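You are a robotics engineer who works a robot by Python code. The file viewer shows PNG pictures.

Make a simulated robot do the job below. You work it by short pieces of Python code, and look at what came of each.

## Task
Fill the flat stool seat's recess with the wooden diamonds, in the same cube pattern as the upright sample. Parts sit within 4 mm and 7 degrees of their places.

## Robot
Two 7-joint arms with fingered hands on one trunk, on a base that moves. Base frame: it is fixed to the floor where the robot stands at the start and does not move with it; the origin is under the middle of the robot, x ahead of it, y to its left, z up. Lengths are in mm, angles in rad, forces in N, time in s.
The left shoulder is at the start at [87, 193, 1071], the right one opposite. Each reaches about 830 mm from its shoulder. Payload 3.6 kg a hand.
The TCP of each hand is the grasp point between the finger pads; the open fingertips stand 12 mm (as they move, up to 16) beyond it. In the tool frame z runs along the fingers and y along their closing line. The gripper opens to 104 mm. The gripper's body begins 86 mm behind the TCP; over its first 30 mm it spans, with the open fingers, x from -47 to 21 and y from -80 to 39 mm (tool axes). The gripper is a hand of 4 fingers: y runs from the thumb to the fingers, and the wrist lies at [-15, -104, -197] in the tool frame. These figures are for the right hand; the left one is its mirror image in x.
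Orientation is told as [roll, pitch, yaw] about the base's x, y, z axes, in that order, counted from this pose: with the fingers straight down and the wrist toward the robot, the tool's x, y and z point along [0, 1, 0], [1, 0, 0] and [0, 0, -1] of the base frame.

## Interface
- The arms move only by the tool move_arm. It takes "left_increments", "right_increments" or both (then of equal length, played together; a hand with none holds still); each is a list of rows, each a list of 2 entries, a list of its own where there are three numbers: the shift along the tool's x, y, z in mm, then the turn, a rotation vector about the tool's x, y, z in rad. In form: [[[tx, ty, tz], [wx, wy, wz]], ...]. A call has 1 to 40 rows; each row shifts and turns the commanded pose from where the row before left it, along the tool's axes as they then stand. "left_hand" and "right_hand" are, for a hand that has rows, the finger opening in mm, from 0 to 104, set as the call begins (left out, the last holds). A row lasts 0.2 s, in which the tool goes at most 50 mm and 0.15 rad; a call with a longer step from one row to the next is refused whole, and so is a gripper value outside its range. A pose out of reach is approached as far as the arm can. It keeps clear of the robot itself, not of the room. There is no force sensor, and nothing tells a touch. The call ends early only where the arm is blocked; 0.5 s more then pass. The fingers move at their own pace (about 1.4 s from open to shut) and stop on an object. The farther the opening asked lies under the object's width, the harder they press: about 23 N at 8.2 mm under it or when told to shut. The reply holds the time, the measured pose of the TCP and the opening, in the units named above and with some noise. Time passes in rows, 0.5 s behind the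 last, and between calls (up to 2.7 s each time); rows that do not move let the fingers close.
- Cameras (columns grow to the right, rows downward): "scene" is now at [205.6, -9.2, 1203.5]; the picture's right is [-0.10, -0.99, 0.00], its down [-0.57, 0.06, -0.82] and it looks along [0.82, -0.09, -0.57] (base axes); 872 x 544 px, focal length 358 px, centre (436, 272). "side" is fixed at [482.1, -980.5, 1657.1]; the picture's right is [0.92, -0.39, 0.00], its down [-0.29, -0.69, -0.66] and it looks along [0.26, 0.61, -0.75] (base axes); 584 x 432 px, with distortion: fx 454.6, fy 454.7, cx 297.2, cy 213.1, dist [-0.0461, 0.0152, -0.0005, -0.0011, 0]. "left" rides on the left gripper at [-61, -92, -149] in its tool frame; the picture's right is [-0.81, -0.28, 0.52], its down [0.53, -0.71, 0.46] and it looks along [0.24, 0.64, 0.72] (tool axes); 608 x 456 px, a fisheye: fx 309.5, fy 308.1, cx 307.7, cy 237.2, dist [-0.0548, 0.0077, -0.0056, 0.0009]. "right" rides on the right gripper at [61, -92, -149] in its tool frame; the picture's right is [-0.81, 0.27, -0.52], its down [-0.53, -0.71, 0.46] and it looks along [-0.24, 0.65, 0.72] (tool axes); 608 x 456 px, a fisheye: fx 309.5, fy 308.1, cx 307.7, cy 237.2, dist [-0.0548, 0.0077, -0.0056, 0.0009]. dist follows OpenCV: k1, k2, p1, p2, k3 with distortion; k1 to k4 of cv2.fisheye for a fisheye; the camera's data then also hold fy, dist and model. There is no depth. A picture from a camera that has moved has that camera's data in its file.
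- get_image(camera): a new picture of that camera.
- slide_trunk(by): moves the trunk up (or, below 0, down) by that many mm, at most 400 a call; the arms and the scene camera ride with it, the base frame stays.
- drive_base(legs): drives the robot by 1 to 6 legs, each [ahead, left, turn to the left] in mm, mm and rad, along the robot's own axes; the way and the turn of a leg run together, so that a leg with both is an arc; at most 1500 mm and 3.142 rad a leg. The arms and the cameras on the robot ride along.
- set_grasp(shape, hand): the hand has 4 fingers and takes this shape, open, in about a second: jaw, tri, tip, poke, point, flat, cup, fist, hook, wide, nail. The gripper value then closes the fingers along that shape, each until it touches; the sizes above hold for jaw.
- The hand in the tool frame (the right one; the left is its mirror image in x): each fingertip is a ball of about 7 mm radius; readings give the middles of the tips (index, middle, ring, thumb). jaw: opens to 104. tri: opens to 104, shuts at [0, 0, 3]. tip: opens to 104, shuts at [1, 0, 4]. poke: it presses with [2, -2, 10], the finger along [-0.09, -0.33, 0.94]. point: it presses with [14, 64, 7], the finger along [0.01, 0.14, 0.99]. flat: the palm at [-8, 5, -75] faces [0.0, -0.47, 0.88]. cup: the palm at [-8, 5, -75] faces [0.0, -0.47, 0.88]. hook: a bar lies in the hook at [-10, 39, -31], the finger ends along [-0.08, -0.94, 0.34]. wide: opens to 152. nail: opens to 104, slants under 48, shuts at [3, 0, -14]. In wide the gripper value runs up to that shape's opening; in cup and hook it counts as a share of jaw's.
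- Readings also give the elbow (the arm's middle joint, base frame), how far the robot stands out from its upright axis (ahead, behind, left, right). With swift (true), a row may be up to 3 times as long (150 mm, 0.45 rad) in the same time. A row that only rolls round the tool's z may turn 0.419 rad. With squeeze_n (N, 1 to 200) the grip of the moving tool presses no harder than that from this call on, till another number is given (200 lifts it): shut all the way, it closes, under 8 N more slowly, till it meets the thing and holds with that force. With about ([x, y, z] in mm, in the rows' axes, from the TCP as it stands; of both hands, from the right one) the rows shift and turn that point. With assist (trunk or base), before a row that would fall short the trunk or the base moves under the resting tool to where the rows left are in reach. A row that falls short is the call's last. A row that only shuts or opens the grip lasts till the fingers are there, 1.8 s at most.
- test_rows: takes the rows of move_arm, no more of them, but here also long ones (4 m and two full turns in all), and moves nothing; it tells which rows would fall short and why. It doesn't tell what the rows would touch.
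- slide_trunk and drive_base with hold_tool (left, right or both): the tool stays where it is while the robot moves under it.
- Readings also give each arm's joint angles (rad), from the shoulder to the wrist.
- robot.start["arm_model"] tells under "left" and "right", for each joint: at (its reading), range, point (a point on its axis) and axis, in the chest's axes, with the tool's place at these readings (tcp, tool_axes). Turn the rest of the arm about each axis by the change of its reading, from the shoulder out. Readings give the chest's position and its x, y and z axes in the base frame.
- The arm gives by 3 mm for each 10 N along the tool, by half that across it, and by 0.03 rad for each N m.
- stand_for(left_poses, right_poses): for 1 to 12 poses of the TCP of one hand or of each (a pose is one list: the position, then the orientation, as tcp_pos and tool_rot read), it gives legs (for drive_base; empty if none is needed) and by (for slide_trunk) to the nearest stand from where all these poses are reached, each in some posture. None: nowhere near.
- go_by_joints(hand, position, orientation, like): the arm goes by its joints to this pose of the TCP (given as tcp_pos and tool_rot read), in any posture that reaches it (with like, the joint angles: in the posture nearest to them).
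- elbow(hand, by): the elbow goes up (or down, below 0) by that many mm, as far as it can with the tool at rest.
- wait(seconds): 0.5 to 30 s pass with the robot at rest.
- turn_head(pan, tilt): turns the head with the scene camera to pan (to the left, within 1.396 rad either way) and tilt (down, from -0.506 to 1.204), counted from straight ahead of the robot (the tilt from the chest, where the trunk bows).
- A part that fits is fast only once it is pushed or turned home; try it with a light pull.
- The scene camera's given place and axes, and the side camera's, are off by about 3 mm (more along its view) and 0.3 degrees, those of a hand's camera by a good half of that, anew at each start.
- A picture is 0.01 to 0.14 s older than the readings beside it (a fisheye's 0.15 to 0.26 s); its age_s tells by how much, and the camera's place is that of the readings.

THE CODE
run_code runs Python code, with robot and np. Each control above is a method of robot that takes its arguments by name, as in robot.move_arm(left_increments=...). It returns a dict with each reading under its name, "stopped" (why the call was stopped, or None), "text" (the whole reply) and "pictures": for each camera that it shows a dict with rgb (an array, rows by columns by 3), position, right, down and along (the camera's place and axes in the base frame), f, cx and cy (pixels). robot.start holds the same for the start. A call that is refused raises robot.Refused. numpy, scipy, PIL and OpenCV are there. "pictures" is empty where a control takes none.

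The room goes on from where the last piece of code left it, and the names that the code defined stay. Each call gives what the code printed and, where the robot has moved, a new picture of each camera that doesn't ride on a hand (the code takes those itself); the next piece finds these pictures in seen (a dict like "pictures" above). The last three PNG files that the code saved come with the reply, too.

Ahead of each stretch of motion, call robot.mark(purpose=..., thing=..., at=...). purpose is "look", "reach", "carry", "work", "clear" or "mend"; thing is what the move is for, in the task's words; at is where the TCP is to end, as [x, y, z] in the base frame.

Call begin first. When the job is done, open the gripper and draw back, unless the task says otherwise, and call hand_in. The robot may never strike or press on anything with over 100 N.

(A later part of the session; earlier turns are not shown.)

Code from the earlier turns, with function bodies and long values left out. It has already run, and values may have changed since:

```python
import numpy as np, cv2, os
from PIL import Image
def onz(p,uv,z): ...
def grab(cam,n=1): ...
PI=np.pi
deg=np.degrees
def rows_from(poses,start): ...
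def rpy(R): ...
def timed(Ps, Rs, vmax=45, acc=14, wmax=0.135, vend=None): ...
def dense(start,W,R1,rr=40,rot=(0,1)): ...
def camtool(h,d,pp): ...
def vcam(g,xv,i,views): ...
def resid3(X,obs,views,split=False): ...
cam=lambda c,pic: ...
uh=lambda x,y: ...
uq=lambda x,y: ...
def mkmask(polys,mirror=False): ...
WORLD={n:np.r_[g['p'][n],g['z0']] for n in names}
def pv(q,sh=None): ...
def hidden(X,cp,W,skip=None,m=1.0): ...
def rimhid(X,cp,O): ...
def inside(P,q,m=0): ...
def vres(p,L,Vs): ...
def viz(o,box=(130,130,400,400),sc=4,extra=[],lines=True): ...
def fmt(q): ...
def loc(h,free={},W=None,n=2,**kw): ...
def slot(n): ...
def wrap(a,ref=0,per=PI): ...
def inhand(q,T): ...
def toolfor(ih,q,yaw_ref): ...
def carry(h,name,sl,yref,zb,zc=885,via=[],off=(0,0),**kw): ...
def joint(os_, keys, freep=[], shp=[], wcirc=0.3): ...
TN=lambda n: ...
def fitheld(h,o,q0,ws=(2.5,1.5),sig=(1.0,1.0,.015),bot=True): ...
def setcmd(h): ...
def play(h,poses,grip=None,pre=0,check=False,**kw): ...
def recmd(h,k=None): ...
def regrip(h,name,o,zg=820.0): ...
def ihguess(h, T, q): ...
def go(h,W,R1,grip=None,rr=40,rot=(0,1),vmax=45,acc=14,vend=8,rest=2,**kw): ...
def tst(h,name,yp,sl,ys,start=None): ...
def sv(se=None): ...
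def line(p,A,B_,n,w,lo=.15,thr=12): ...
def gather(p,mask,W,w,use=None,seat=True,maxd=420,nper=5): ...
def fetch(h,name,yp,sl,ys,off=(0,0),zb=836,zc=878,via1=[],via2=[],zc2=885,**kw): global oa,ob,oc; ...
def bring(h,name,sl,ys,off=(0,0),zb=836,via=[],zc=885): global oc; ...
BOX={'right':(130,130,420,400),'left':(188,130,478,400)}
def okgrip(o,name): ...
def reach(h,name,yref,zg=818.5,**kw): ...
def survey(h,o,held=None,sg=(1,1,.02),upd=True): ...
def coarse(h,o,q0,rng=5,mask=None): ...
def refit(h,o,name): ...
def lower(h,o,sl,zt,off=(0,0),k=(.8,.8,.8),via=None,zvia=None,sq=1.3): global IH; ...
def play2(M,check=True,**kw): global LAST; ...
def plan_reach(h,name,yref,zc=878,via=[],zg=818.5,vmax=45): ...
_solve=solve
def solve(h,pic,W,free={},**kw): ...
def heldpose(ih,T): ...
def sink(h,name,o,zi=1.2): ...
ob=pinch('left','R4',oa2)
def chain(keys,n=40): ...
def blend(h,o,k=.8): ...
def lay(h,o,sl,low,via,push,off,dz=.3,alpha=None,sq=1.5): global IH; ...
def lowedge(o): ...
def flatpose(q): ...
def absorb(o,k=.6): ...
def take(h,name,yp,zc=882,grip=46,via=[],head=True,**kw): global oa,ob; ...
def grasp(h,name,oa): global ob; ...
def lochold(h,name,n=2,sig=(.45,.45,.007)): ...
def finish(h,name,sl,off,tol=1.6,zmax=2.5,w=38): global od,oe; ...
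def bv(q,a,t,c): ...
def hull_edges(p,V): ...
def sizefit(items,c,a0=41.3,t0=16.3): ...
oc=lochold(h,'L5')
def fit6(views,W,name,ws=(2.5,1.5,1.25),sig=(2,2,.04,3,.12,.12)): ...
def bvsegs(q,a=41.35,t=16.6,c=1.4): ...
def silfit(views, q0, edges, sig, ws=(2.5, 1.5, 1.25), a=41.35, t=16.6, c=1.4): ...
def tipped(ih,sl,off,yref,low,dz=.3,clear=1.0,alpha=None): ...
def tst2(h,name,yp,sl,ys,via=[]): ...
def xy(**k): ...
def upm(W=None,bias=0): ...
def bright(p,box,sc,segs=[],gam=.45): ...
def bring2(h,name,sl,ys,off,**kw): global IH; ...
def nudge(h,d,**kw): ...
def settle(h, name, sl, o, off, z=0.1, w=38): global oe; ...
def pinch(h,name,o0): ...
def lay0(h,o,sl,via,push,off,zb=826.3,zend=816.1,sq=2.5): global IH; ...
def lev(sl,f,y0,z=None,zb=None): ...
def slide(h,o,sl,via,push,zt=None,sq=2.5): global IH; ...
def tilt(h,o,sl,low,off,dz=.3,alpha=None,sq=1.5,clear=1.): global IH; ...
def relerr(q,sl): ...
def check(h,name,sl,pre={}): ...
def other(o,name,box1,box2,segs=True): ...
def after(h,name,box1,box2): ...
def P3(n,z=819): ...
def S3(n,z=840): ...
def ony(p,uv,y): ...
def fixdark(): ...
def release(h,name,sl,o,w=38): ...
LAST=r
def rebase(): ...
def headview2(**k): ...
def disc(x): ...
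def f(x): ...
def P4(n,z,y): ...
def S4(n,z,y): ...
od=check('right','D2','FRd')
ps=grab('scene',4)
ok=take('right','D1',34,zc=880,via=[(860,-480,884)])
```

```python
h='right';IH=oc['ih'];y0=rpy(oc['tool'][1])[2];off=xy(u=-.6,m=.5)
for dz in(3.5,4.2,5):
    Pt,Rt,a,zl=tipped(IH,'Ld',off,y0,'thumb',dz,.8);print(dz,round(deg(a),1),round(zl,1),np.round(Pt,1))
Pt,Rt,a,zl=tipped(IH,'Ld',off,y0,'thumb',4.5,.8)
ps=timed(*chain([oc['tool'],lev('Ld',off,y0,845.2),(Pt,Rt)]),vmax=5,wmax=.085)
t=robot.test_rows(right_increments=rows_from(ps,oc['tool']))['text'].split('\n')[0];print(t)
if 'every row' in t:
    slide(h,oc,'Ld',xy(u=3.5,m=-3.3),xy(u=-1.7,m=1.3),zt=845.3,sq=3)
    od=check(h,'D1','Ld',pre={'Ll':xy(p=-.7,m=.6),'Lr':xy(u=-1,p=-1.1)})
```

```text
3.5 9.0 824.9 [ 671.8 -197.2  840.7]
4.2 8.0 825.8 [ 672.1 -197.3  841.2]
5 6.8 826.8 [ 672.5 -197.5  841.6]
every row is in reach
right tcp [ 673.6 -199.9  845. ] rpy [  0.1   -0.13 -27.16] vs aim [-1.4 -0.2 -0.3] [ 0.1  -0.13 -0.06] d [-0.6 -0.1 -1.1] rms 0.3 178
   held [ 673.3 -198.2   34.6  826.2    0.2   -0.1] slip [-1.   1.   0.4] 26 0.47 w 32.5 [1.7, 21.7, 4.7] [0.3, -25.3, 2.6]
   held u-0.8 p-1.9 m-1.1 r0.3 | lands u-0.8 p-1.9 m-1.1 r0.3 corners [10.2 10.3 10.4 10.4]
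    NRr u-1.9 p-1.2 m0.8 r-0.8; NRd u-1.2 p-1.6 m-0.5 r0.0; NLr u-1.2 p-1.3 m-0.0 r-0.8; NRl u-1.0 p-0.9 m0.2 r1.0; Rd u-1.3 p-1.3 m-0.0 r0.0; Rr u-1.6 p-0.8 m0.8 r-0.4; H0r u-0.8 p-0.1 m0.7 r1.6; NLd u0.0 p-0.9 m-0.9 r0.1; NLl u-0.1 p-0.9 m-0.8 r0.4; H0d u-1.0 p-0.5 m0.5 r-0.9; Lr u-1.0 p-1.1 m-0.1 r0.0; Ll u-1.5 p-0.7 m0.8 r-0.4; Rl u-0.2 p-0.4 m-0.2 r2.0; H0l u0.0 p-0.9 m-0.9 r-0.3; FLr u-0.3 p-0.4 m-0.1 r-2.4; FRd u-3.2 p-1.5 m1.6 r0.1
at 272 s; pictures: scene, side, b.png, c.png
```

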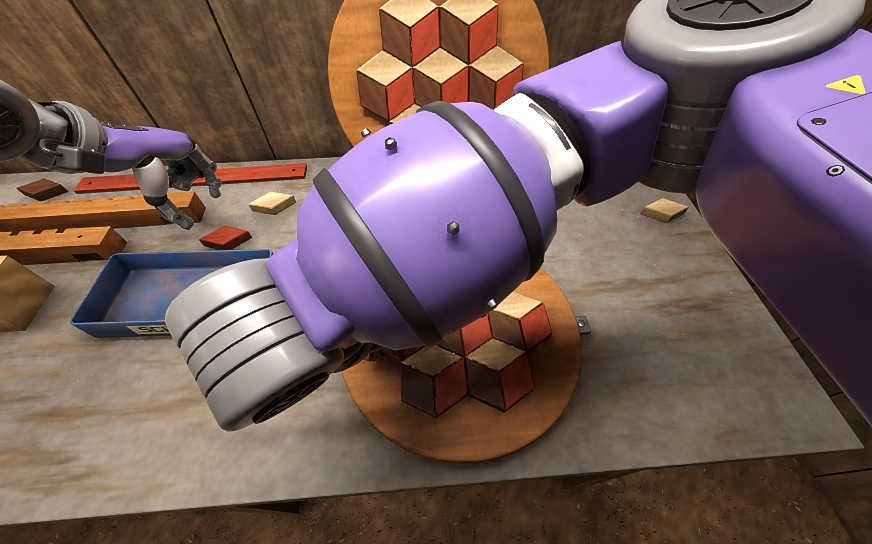

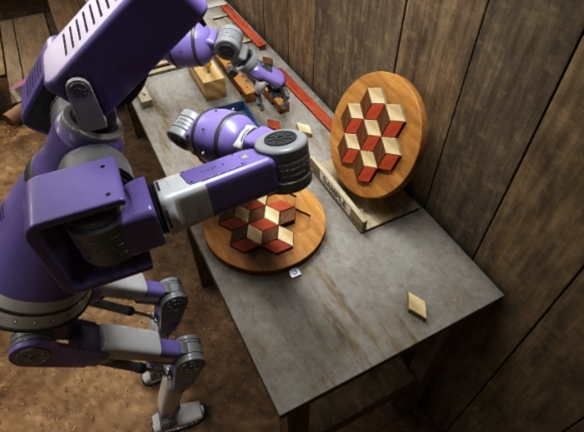

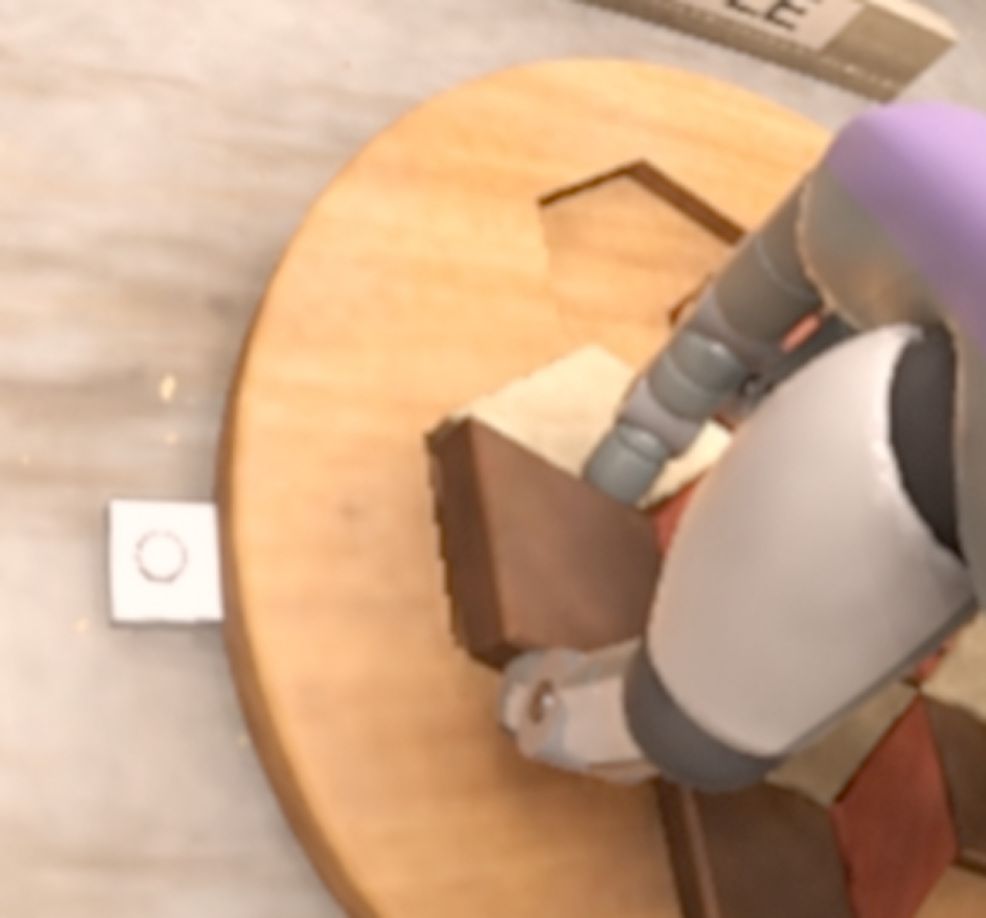

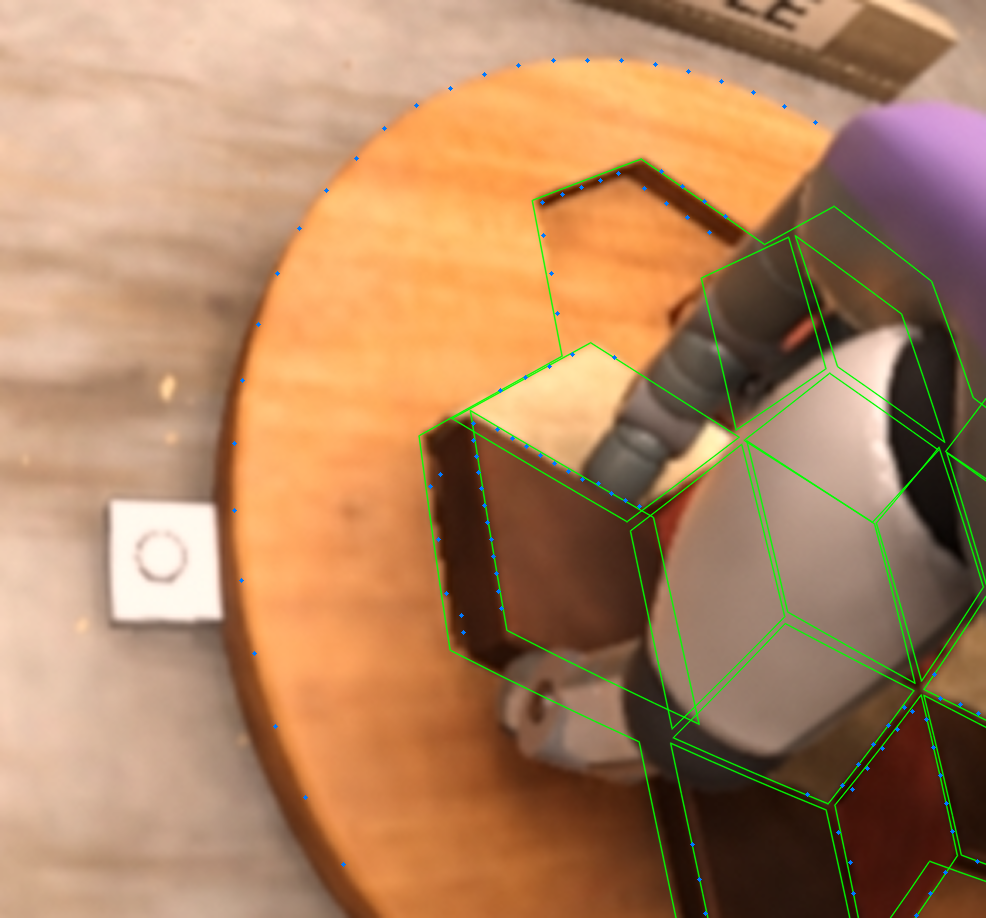

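```python
o_=dict(od);o_['ih']=oc['ih'];IH0=oc['ih']
off=xy(u=-.3,m=.8)
tilt('right',o_,'Ld','thumb',off,dz=4.0,clear=.8,sq=2.5)
od=check('right','D1','Ld');print(LAST['right_joint angles'])
p2=cam('side',grab('side',6));Image.fromarray(bright(p2,(205,175,285,235),12,gam=.6)).save('a.png')
```

```text
tilt 8.2 low finger at 825.5
right tcp [ 672.2 -198.5  841.3] rpy [  0.38  -8.56 -27.2 ] vs aim [-0.3 -1.5  0.2] [ 0.17 -0.31 -0.09] d [-0.2  0.4 -0.9] rms 0.34 174
   held [ 673.1 -197.5   34.6  822.5   -3.4   -7.7] slip [-0.1  0.4  0.4] 30 0.44 w 33.4 [0.0, 24.1, 4.3] [-0.7, -23.9, 3.2]
   held u-0.1 p-1.7 m-1.6 r0.3 | lands u-1.4 p-0.3 m1.0 r0.3 corners [4.1 4.3 9.3 9.5]
    NRr u-1.5 p-1.1 m0.5 r-0.8; NRd u-1.2 p-1.6 m-0.5 r-0.0; NLr u-1.5 p-1.0 m0.5 r-0.5; NRl u-1.2 p-0.7 m0.4 r1.0; Rd u-1.3 p-1.3 m-0.0 r0.0; Rr u-1.6 p-0.8 m0.8 r-0.4; H0r u-0.8 p-0.1 m0.7 r1.6; NLd u-0.2 p-1.0 m-0.8 r0.1; NLl u-0.0 p-1.2 m-1.2 r0.4; H0d u-1.0 p-0.5 m0.5 r-0.9; Lr u-1.0 p-1.1 m-0.1 r0.0; Ll u-1.6 p-0.6 m1.0 r-0.0; Rl u-0.2 p-0.4 m-0.2 r2.0; H0l u0.0 p-0.9 m-0.9 r-0.3; FLr u-0.3 p-0.4 m-0.1 r-2.4; FRd u-3.2 p-1.5 m1.6 r0.1
[2.089, -0.11, -1.897, 2.084, 1.028, -2.025, 2.665]
at 274 s; pictures: scene, side, b.png, c.png, a.png
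```

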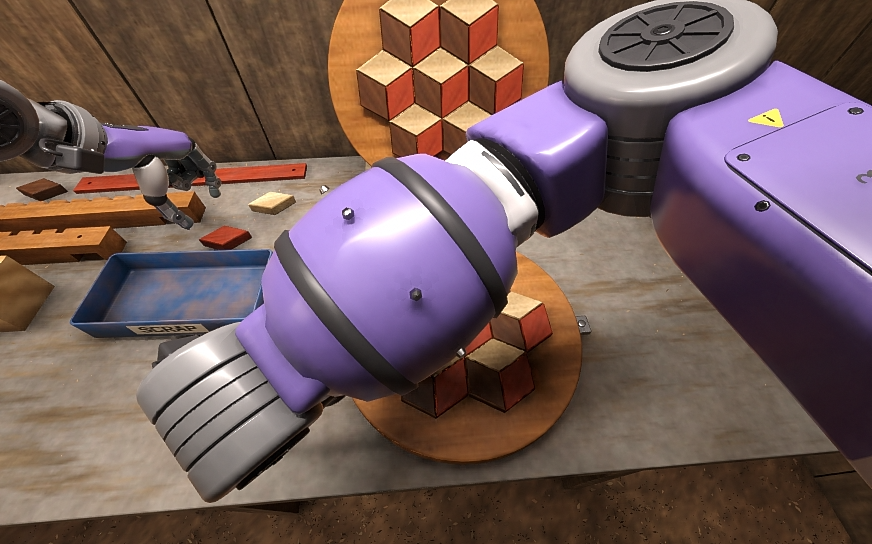

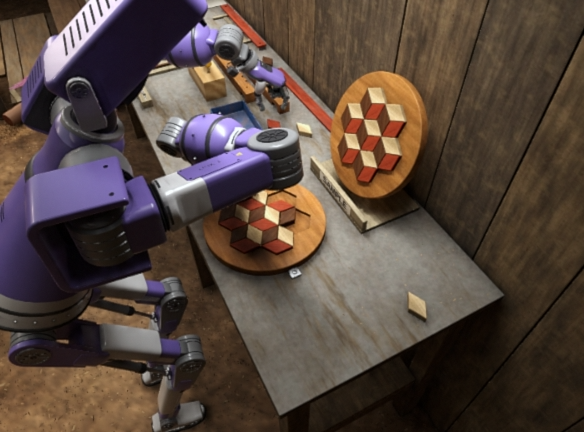

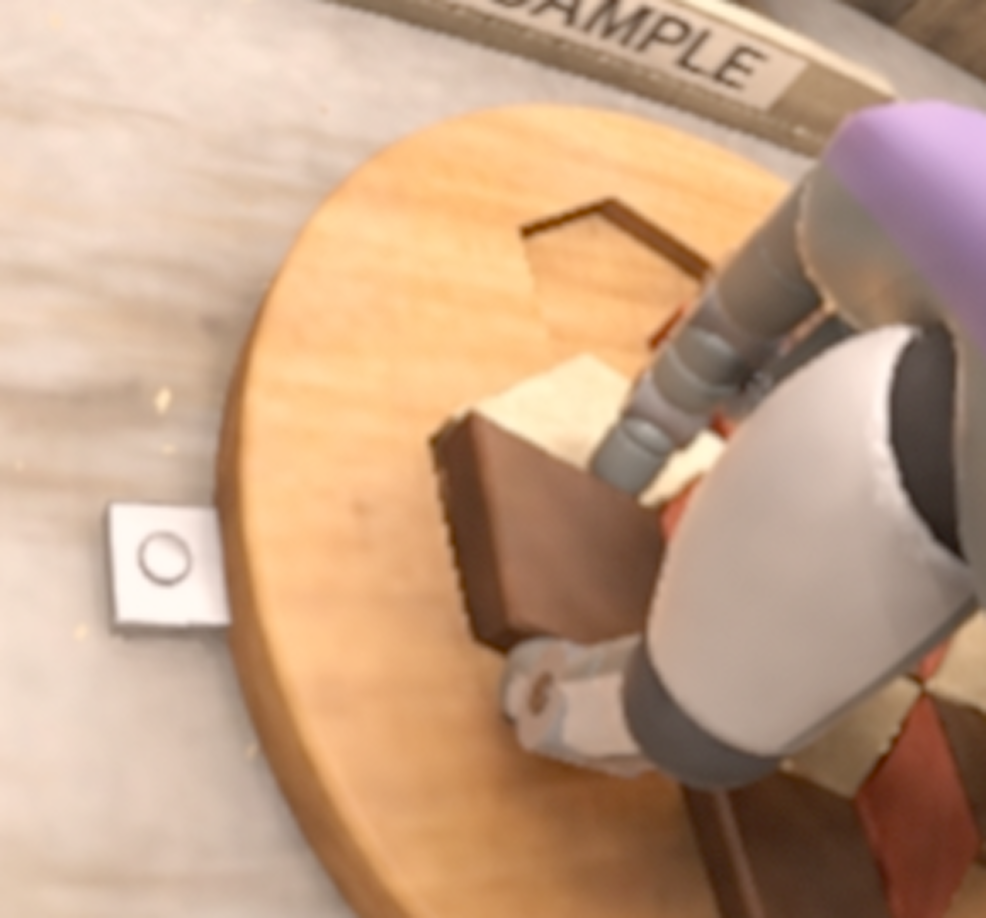

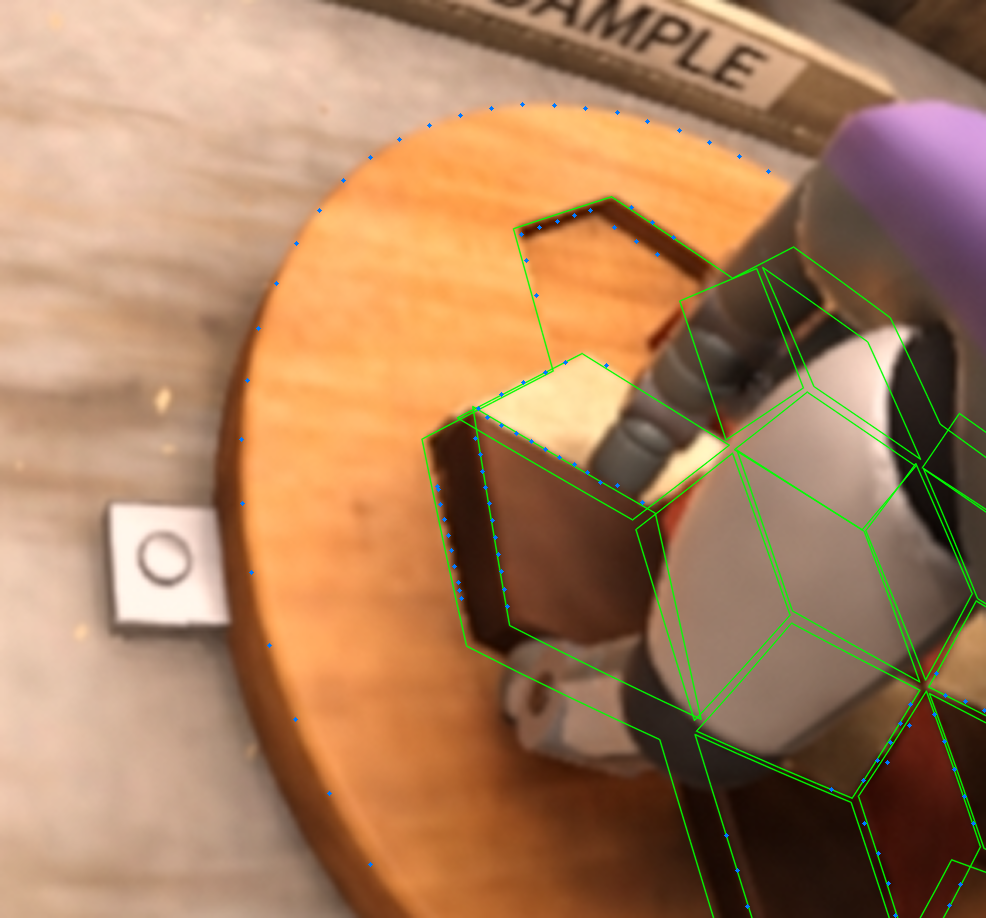

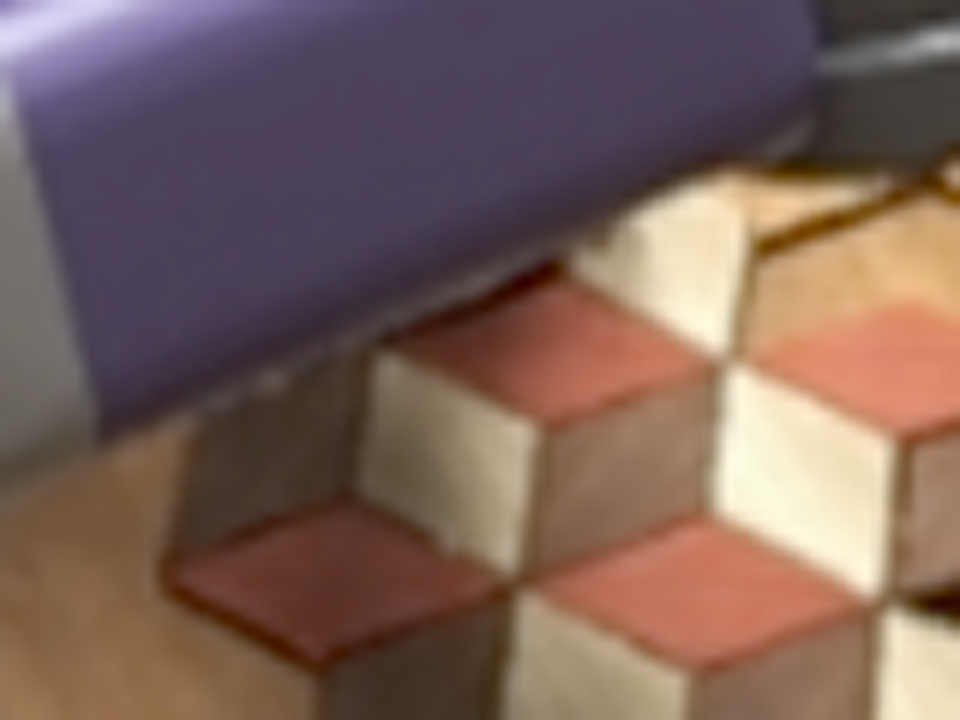

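```python
oe=release('right','D1','Ld',od,39)
p2=cam('side',grab('side',6));Image.fromarray(bright(p2,(205,175,285,235),12,gam=.6)).save('a.png')
```

```text
right tcp [ 671.6 -198.1  840.8] rpy [  0.38  -8.57 -27.21] vs aim [-0.6  0.4 -0.4] [ 0.01 -0.01 -0.01] vs cmd [-0.7 -1.3 -0.4] d [-0.6  0.8 -1. ] rms 0.32 141 {'seat': 53} {}
   released D1 Ld u-1.6 p3.2 m4.8 r0.8 18 0.33 37.9 [-0.7, 24.5, 3.8] [-0.1, -25.8, 2.9]
at 275 s; pictures: scene, side, b.png, c.png, a.png
```

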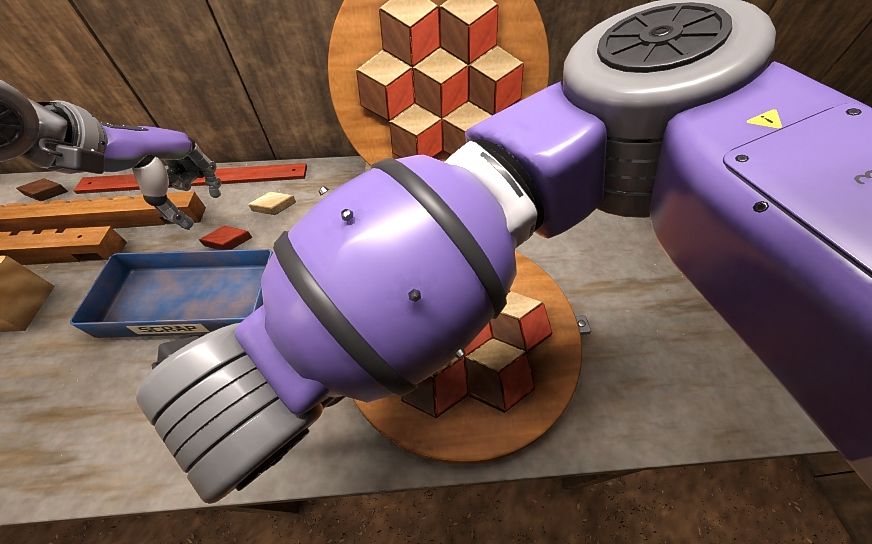

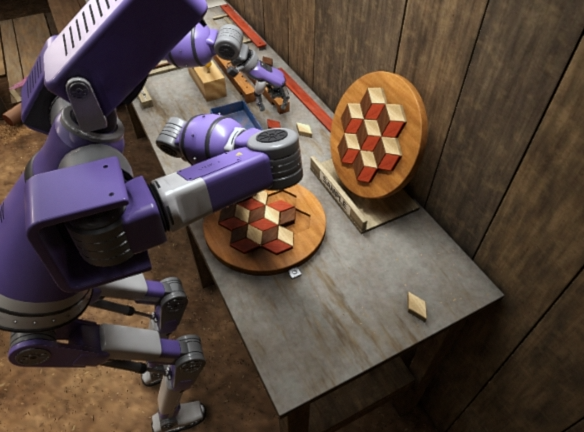

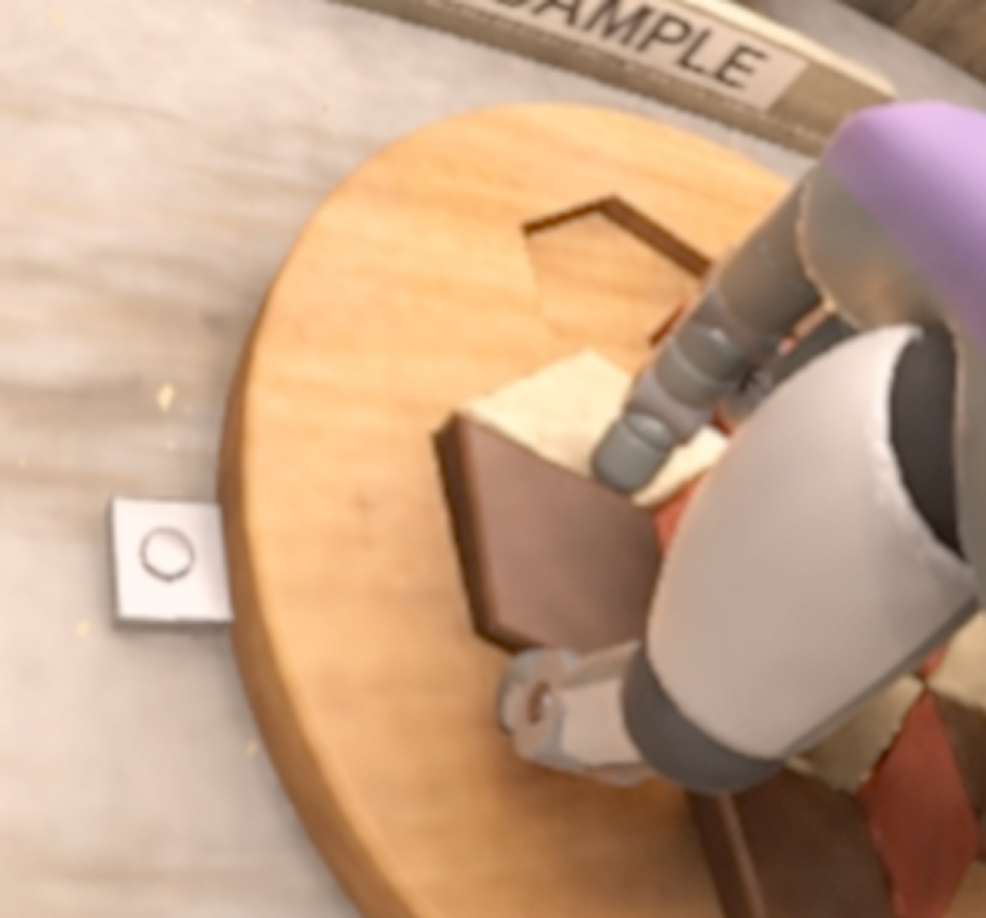

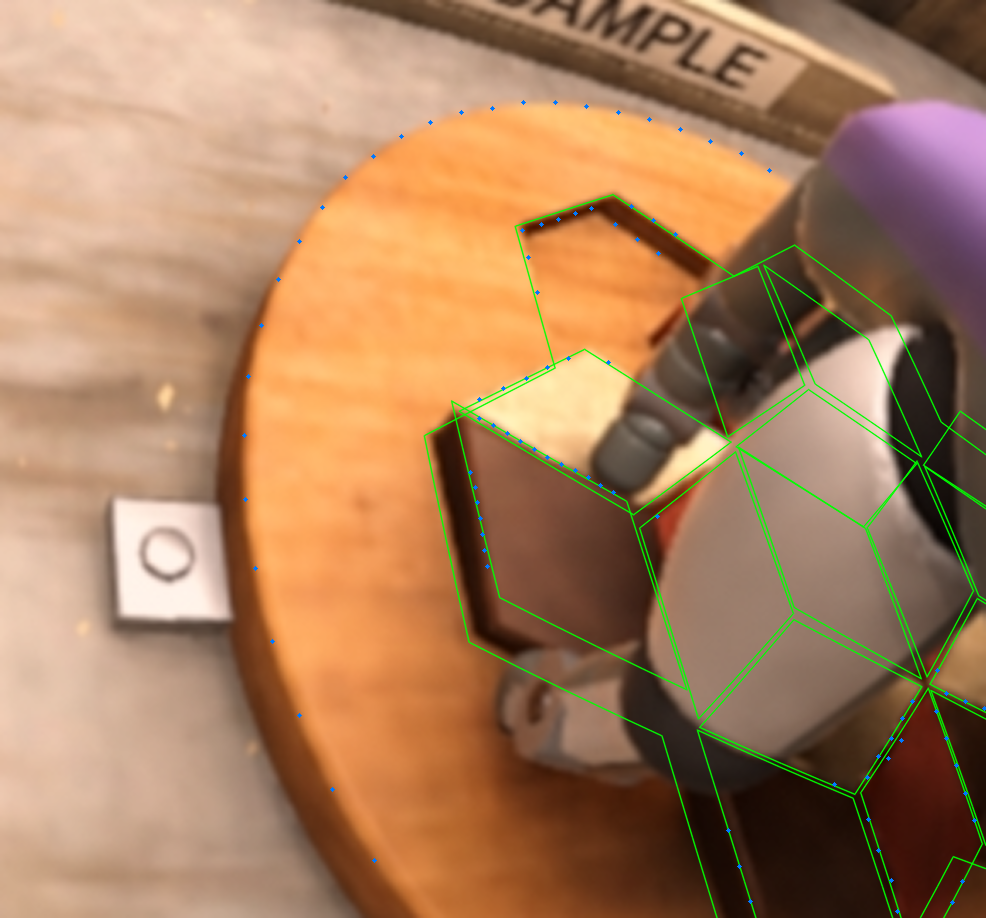

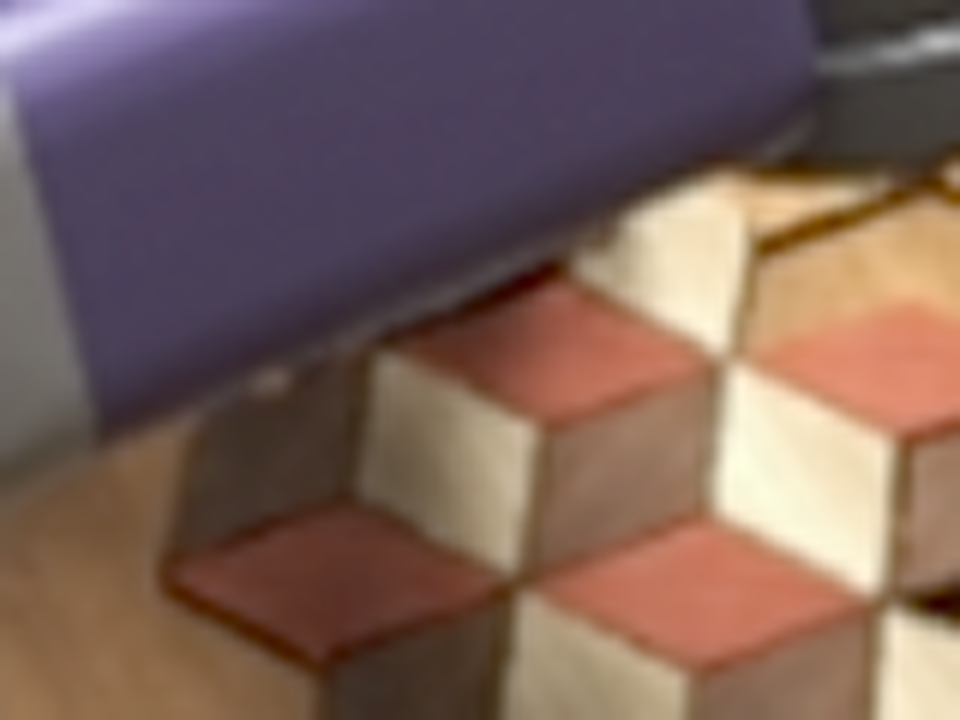

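```python
WORLD['D1'][:3]=slot('Ld')[:3]+[*xy(u=-.3,m=.3),0]
ok=take('right','L1',29,zc=880);print(ok)
print(upm(bias=.2))
Image.fromarray(viz(ob,BOX['right'],3)).save('b.png')
```

```text
right tcp [ 906.2 -628.7  820.5] rpy [ 0.08  0.05 29.19] vs aim [-1.7 -0.7  2.3] [ 0.08  0.05 -0.02] vs cmd [-1.7 -0.7  2.3] d [-0.4  0.4  0.6] rms 0.18 18 {'L1': 12, 'seat': 6} {'L1': 0.17}
   piece [ 906.3 -629.3   89.3  800.6] map [ 907.2 -628.1   89.2  800.6] in tool [-0.5 -0.2  3.4] elbow [551.8, -716.1, 1115.3] [2.142, 1.094, -1.972, 1.309, 2.021, -0.616, -0.534]
   head: NRr [-0.1 -1.6] -0.8 (20,0.25); NRd [-2.1 -1.3] -1.2 (15,0.33); NLr [-0.5 -1.1] -0.4 (25,0.40); NRl [-0.3 -1.1] 1.0 (20,0.10); Rd [ 1.2 -0.8] -0.7 (15,0.31); Rr [ 0.3 -1.7] -0.3 (20,0.23); H0r [ 0.7 -0.8] 1.7 (15,0.18); NLd [-1.2  0.3] 0.6 (19,0.39); NLl [-0.7 -0.1] 0.4 (20,0.13); H0d [ 0.3 -1.3] -1.6 (19,0.36); Lr [-0.2 -0.9] -0.0 (20,0.47); Ll [ 0.5 -1. ] -2.0 (20,0.17); Rl [-0.3 -0.3] 2.3 (20,0.11); H0l [-0.9 -0.3] -0.3 (20,0.07); FLr [-0.1 -0.5] -2.5 (20,0.24); FRd [ 0.4 -3.2] 0.2 (23,0.34); Ld [0.2 0. ] 0.7 (20,0.28)
right tcp [ 907.6 -628.5  818.3] rpy [ 0.08  0.06 29.3 ] vs aim [1.3 0.4 0. ] [0.   0.   0.11] vs cmd [-0.4 -0.2  2.3] d [-0.7  0.4  0.6] rms 0.2 5 {'seat': 5} {}
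   pinched 31.2 [ 905.8 -629.6   89.3  800.6] [ 906.9 -629.1   89.2  800.6] 37 0.15 in tool [-0.1 -1.   1.2] [0.0, 20.8, 4.4] [-0.8, -25.8, 1.7]
pinch needs a look
False
NRr u-1.6 p-1.2 m0.4 r-0.8; NRd u-1.1 p-2.6 m-1.5 r-1.2; NLr u-1.0 p-1.2 m-0.1 r-0.4; NRl u-1.1 p-1.0 m0.1 r1.0; Rd u-0.9 p0.4 m1.3 r-0.7; Rr u-1.7 p-0.9 m0.8 r-0.3; H0r u-0.9 p-0.0 m0.8 r1.7; NLd u0.5 p-1.0 m-1.4 r0.6; NLl u0.0 p-0.8 m-0.8 r0.4; H0d u-1.3 p-0.7 m0.6 r-1.6; Lr u-0.9 p-0.9 m0.0 r-0.0; Ll u-1.0 p-0.4 m0.7 r-2.0; Rl u-0.3 p-0.6 m-0.3 r2.3; H0l u-0.2 p-1.1 m-0.9 r-0.3; FLr u-0.5 p-0.5 m-0.1 r-2.5; FRd u-3.2 p-1.6 m1.6 r0.2; Ld u0.0 p0.0 m0.0 r0.7
at 281 s; pictures: scene, side, a.png, c.png, b.png
```

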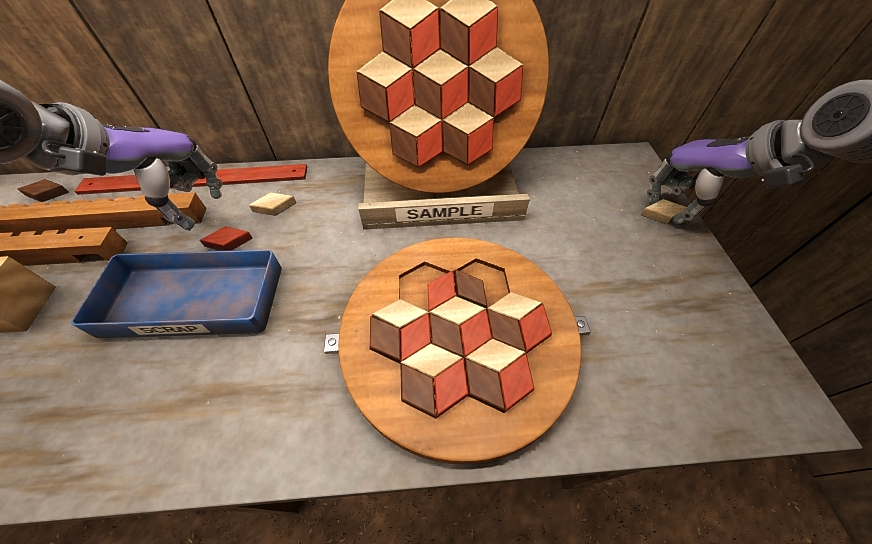

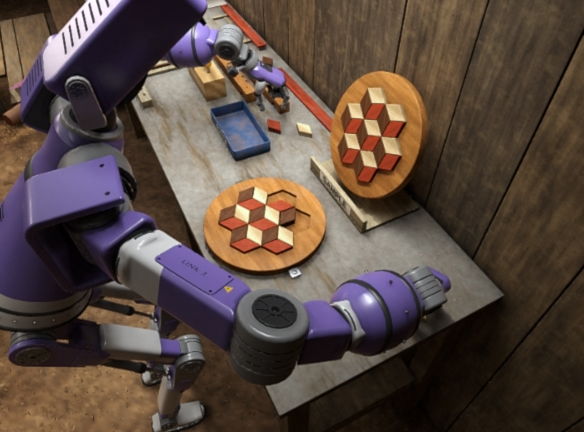

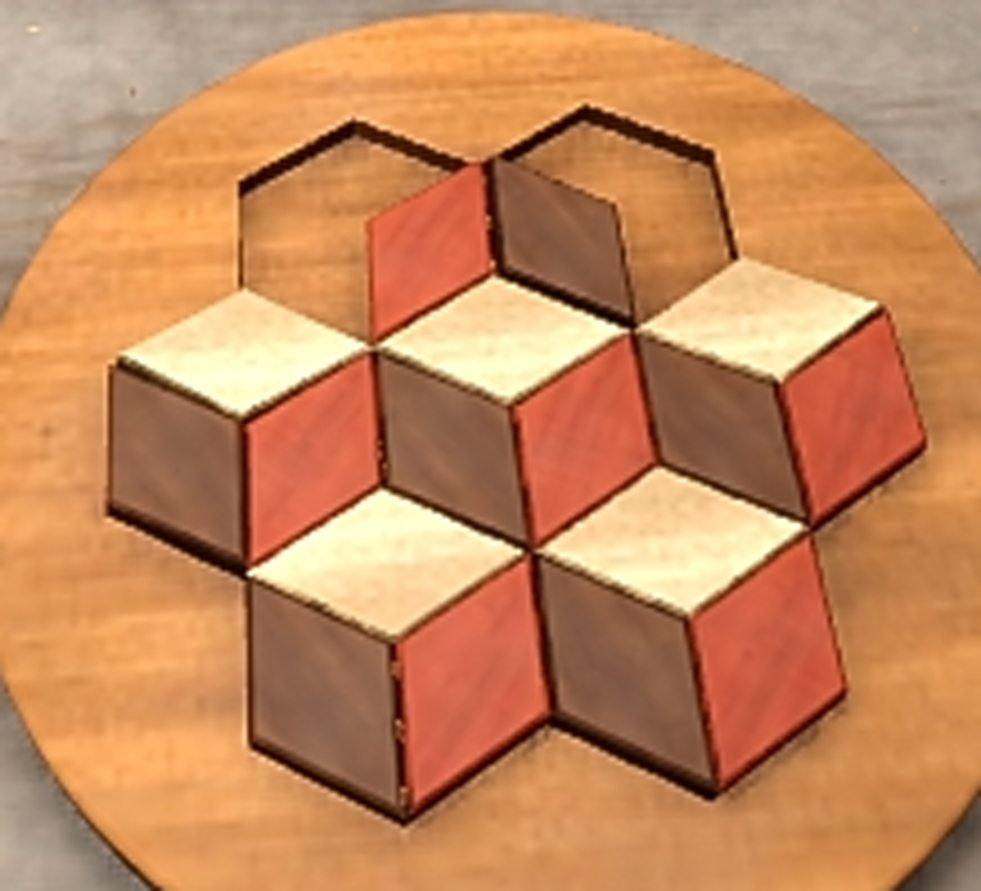

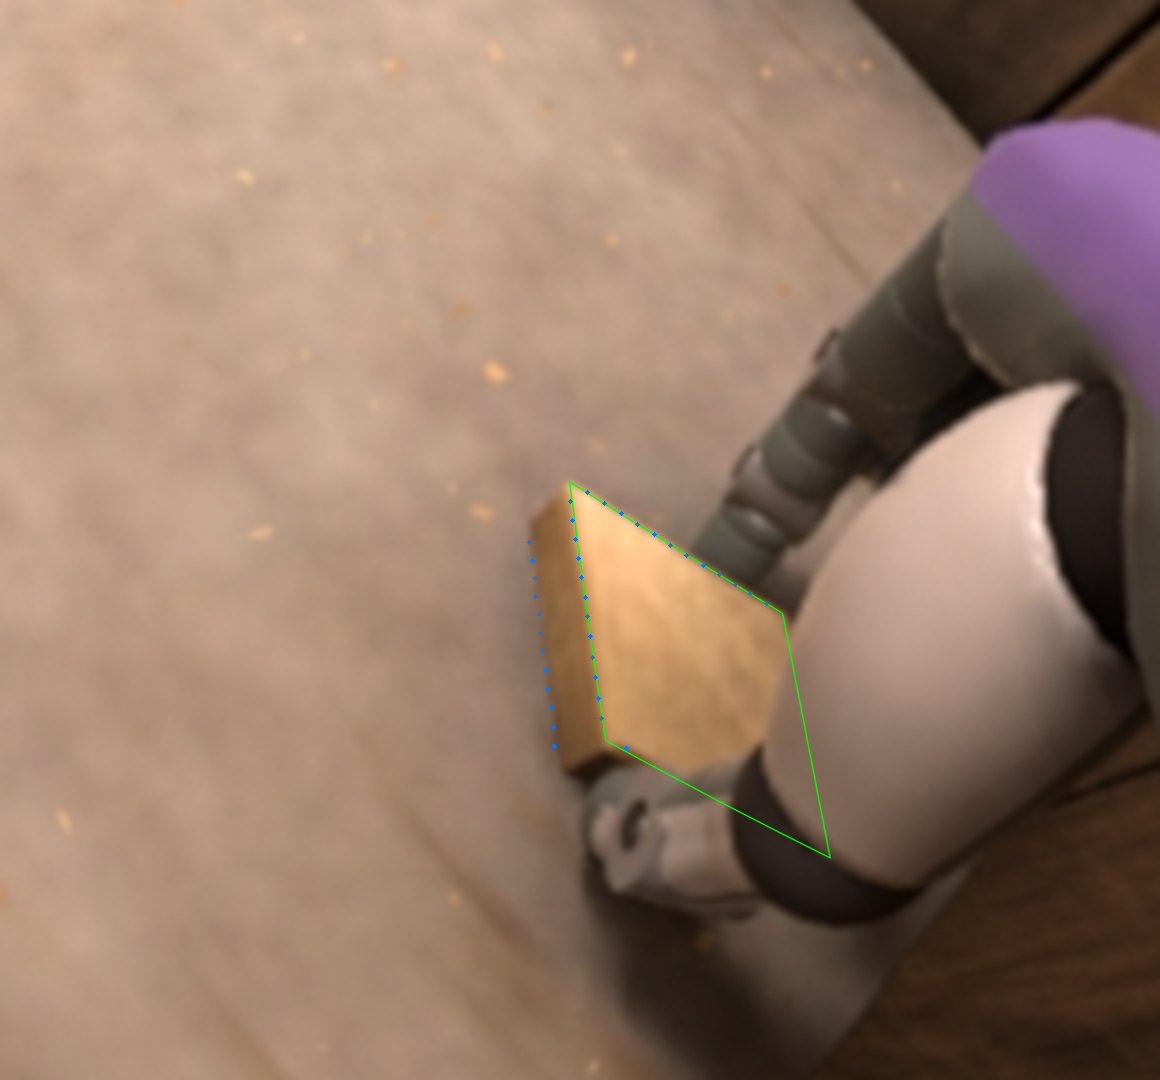

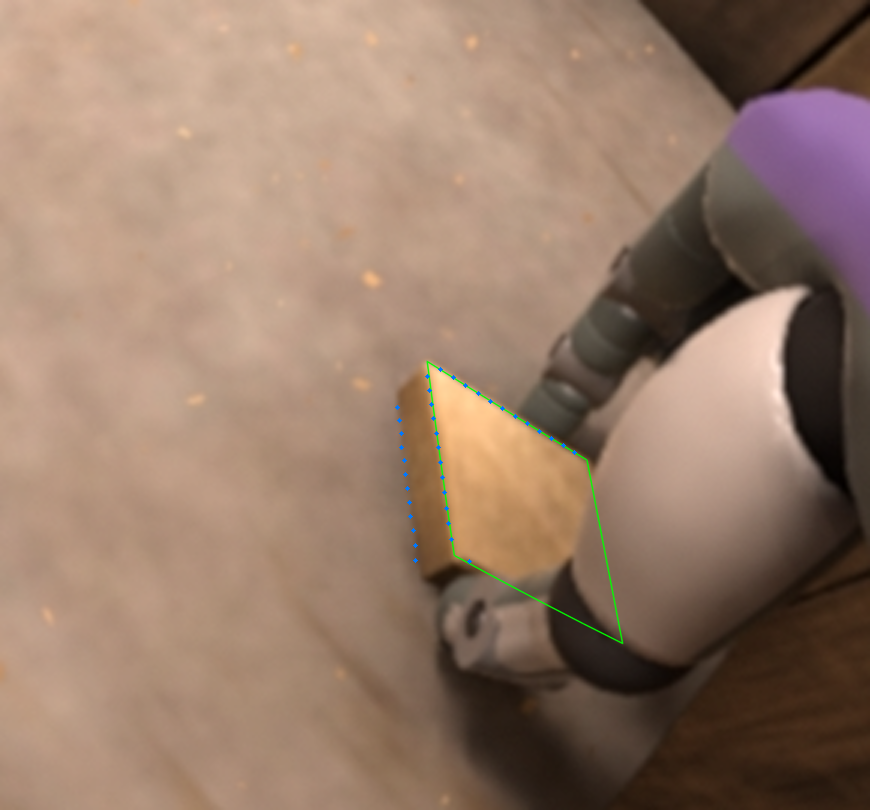

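```python
fixdark()
oL=loc('left',{'R7':(2,2,.05),'L7':(2,2,.05)},ws=(4,2.5,1.5));c=oL['c']
for uv in[(700,633),(860,468),(600,725),(500,808)]:print([np.round(onz(c,np.array(uv)/1.8,z)).tolist() for z in(830,837,844)])
cs=cam('scene',grab('scene',3))
for uv in[(278,251),(200,251),(116,253)]:print([np.round(onz(cs,np.array(uv,float),z)).tolist() for z in(830,837,844)])
q=WORLD['R7'];y=q[2]-2*PI/3;print(deg(y),q[:2]-40*np.array([np.cos(y),np.sin(y)]))
```

```text
left tcp [851.5  63.  878.6] rpy [ -0.08  -0.12 -15.74] vs aim [ 0.1 -0.1 -0.2] [-0.    0.01  0.01] vs cmd [ 0.1 -0.1 -0.2] d [ 0.2 -0.2 -0.6] rms 0.17 69 {'R7': 25, 'L7': 30, 'seat': 14} {'R7': 0.15, 'L7': 0.2}
[[809.0, 57.0, 830.0], [806.0, 56.0, 837.0], [804.0, 55.0, 844.0]]
[[809.0, -29.0, 830.0], [806.0, -27.0, 837.0], [804.0, -25.0, 844.0]]
[[805.0, 110.0, 830.0], [803.0, 107.0, 837.0], [801.0, 104.0, 844.0]]
[[800.0, 171.0, 830.0], [798.0, 166.0, 837.0], [796.0, 161.0, 844.0]]
[[809.0, -36.0, 830.0], [804.0, -40.0, 837.0], [798.0, -44.0, 844.0]]
[[810.0, 75.0, 830.0], [804.0, 69.0, 837.0], [798.0, 63.0, 844.0]]
[[807.0, 193.0, 830.0], [801.0, 185.0, 837.0], [796.0, 177.0, 844.0]]
-16.02301911493919 [812.78612764  72.73427958]
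at 281 s; pictures: none, as the robot has not moved
```

```python
cs=_solve('scene',grab('scene',6),WORLD,{},maxd=700,ws=(2,1.25),mask=None,use=[n for n in WORLD if n[0]!='D' and n!='L1'])['c']
P,R=oL['tool'];S=[]
for y in(-60,-50,-40,-30):S.append((P+R@[0,y,15],P+R@[0,y,-60]))
for z in(10,0,-10,-20,-30,-40):S.append((P+R@[0,-60,z],P+R@[0,-20,z]))
a=np.concatenate([bright(cs,(125,150,215,240),9,gam=.7),bright(cs,(125,150,215,240),9,S,gam=.7)],1);Image.fromarray(a).save('a.png')
c2=cam('side',grab('side',6));a=np.concatenate([bright(c2,(240,65,300,125),13,gam=.7),bright(c2,(240,65,300,125),13,S,gam=.7)],1);Image.fromarray(a).save('b.png')
print(LAST['left_fingertips'])
```

```text
[[-0.2, 29.5, 3.9], [8.8, -3.4, -47.3], [25.2, -7.6, -54.8], [0.4, -29.9, 3.0]]
at 281 s; pictures: a.png, b.png
```

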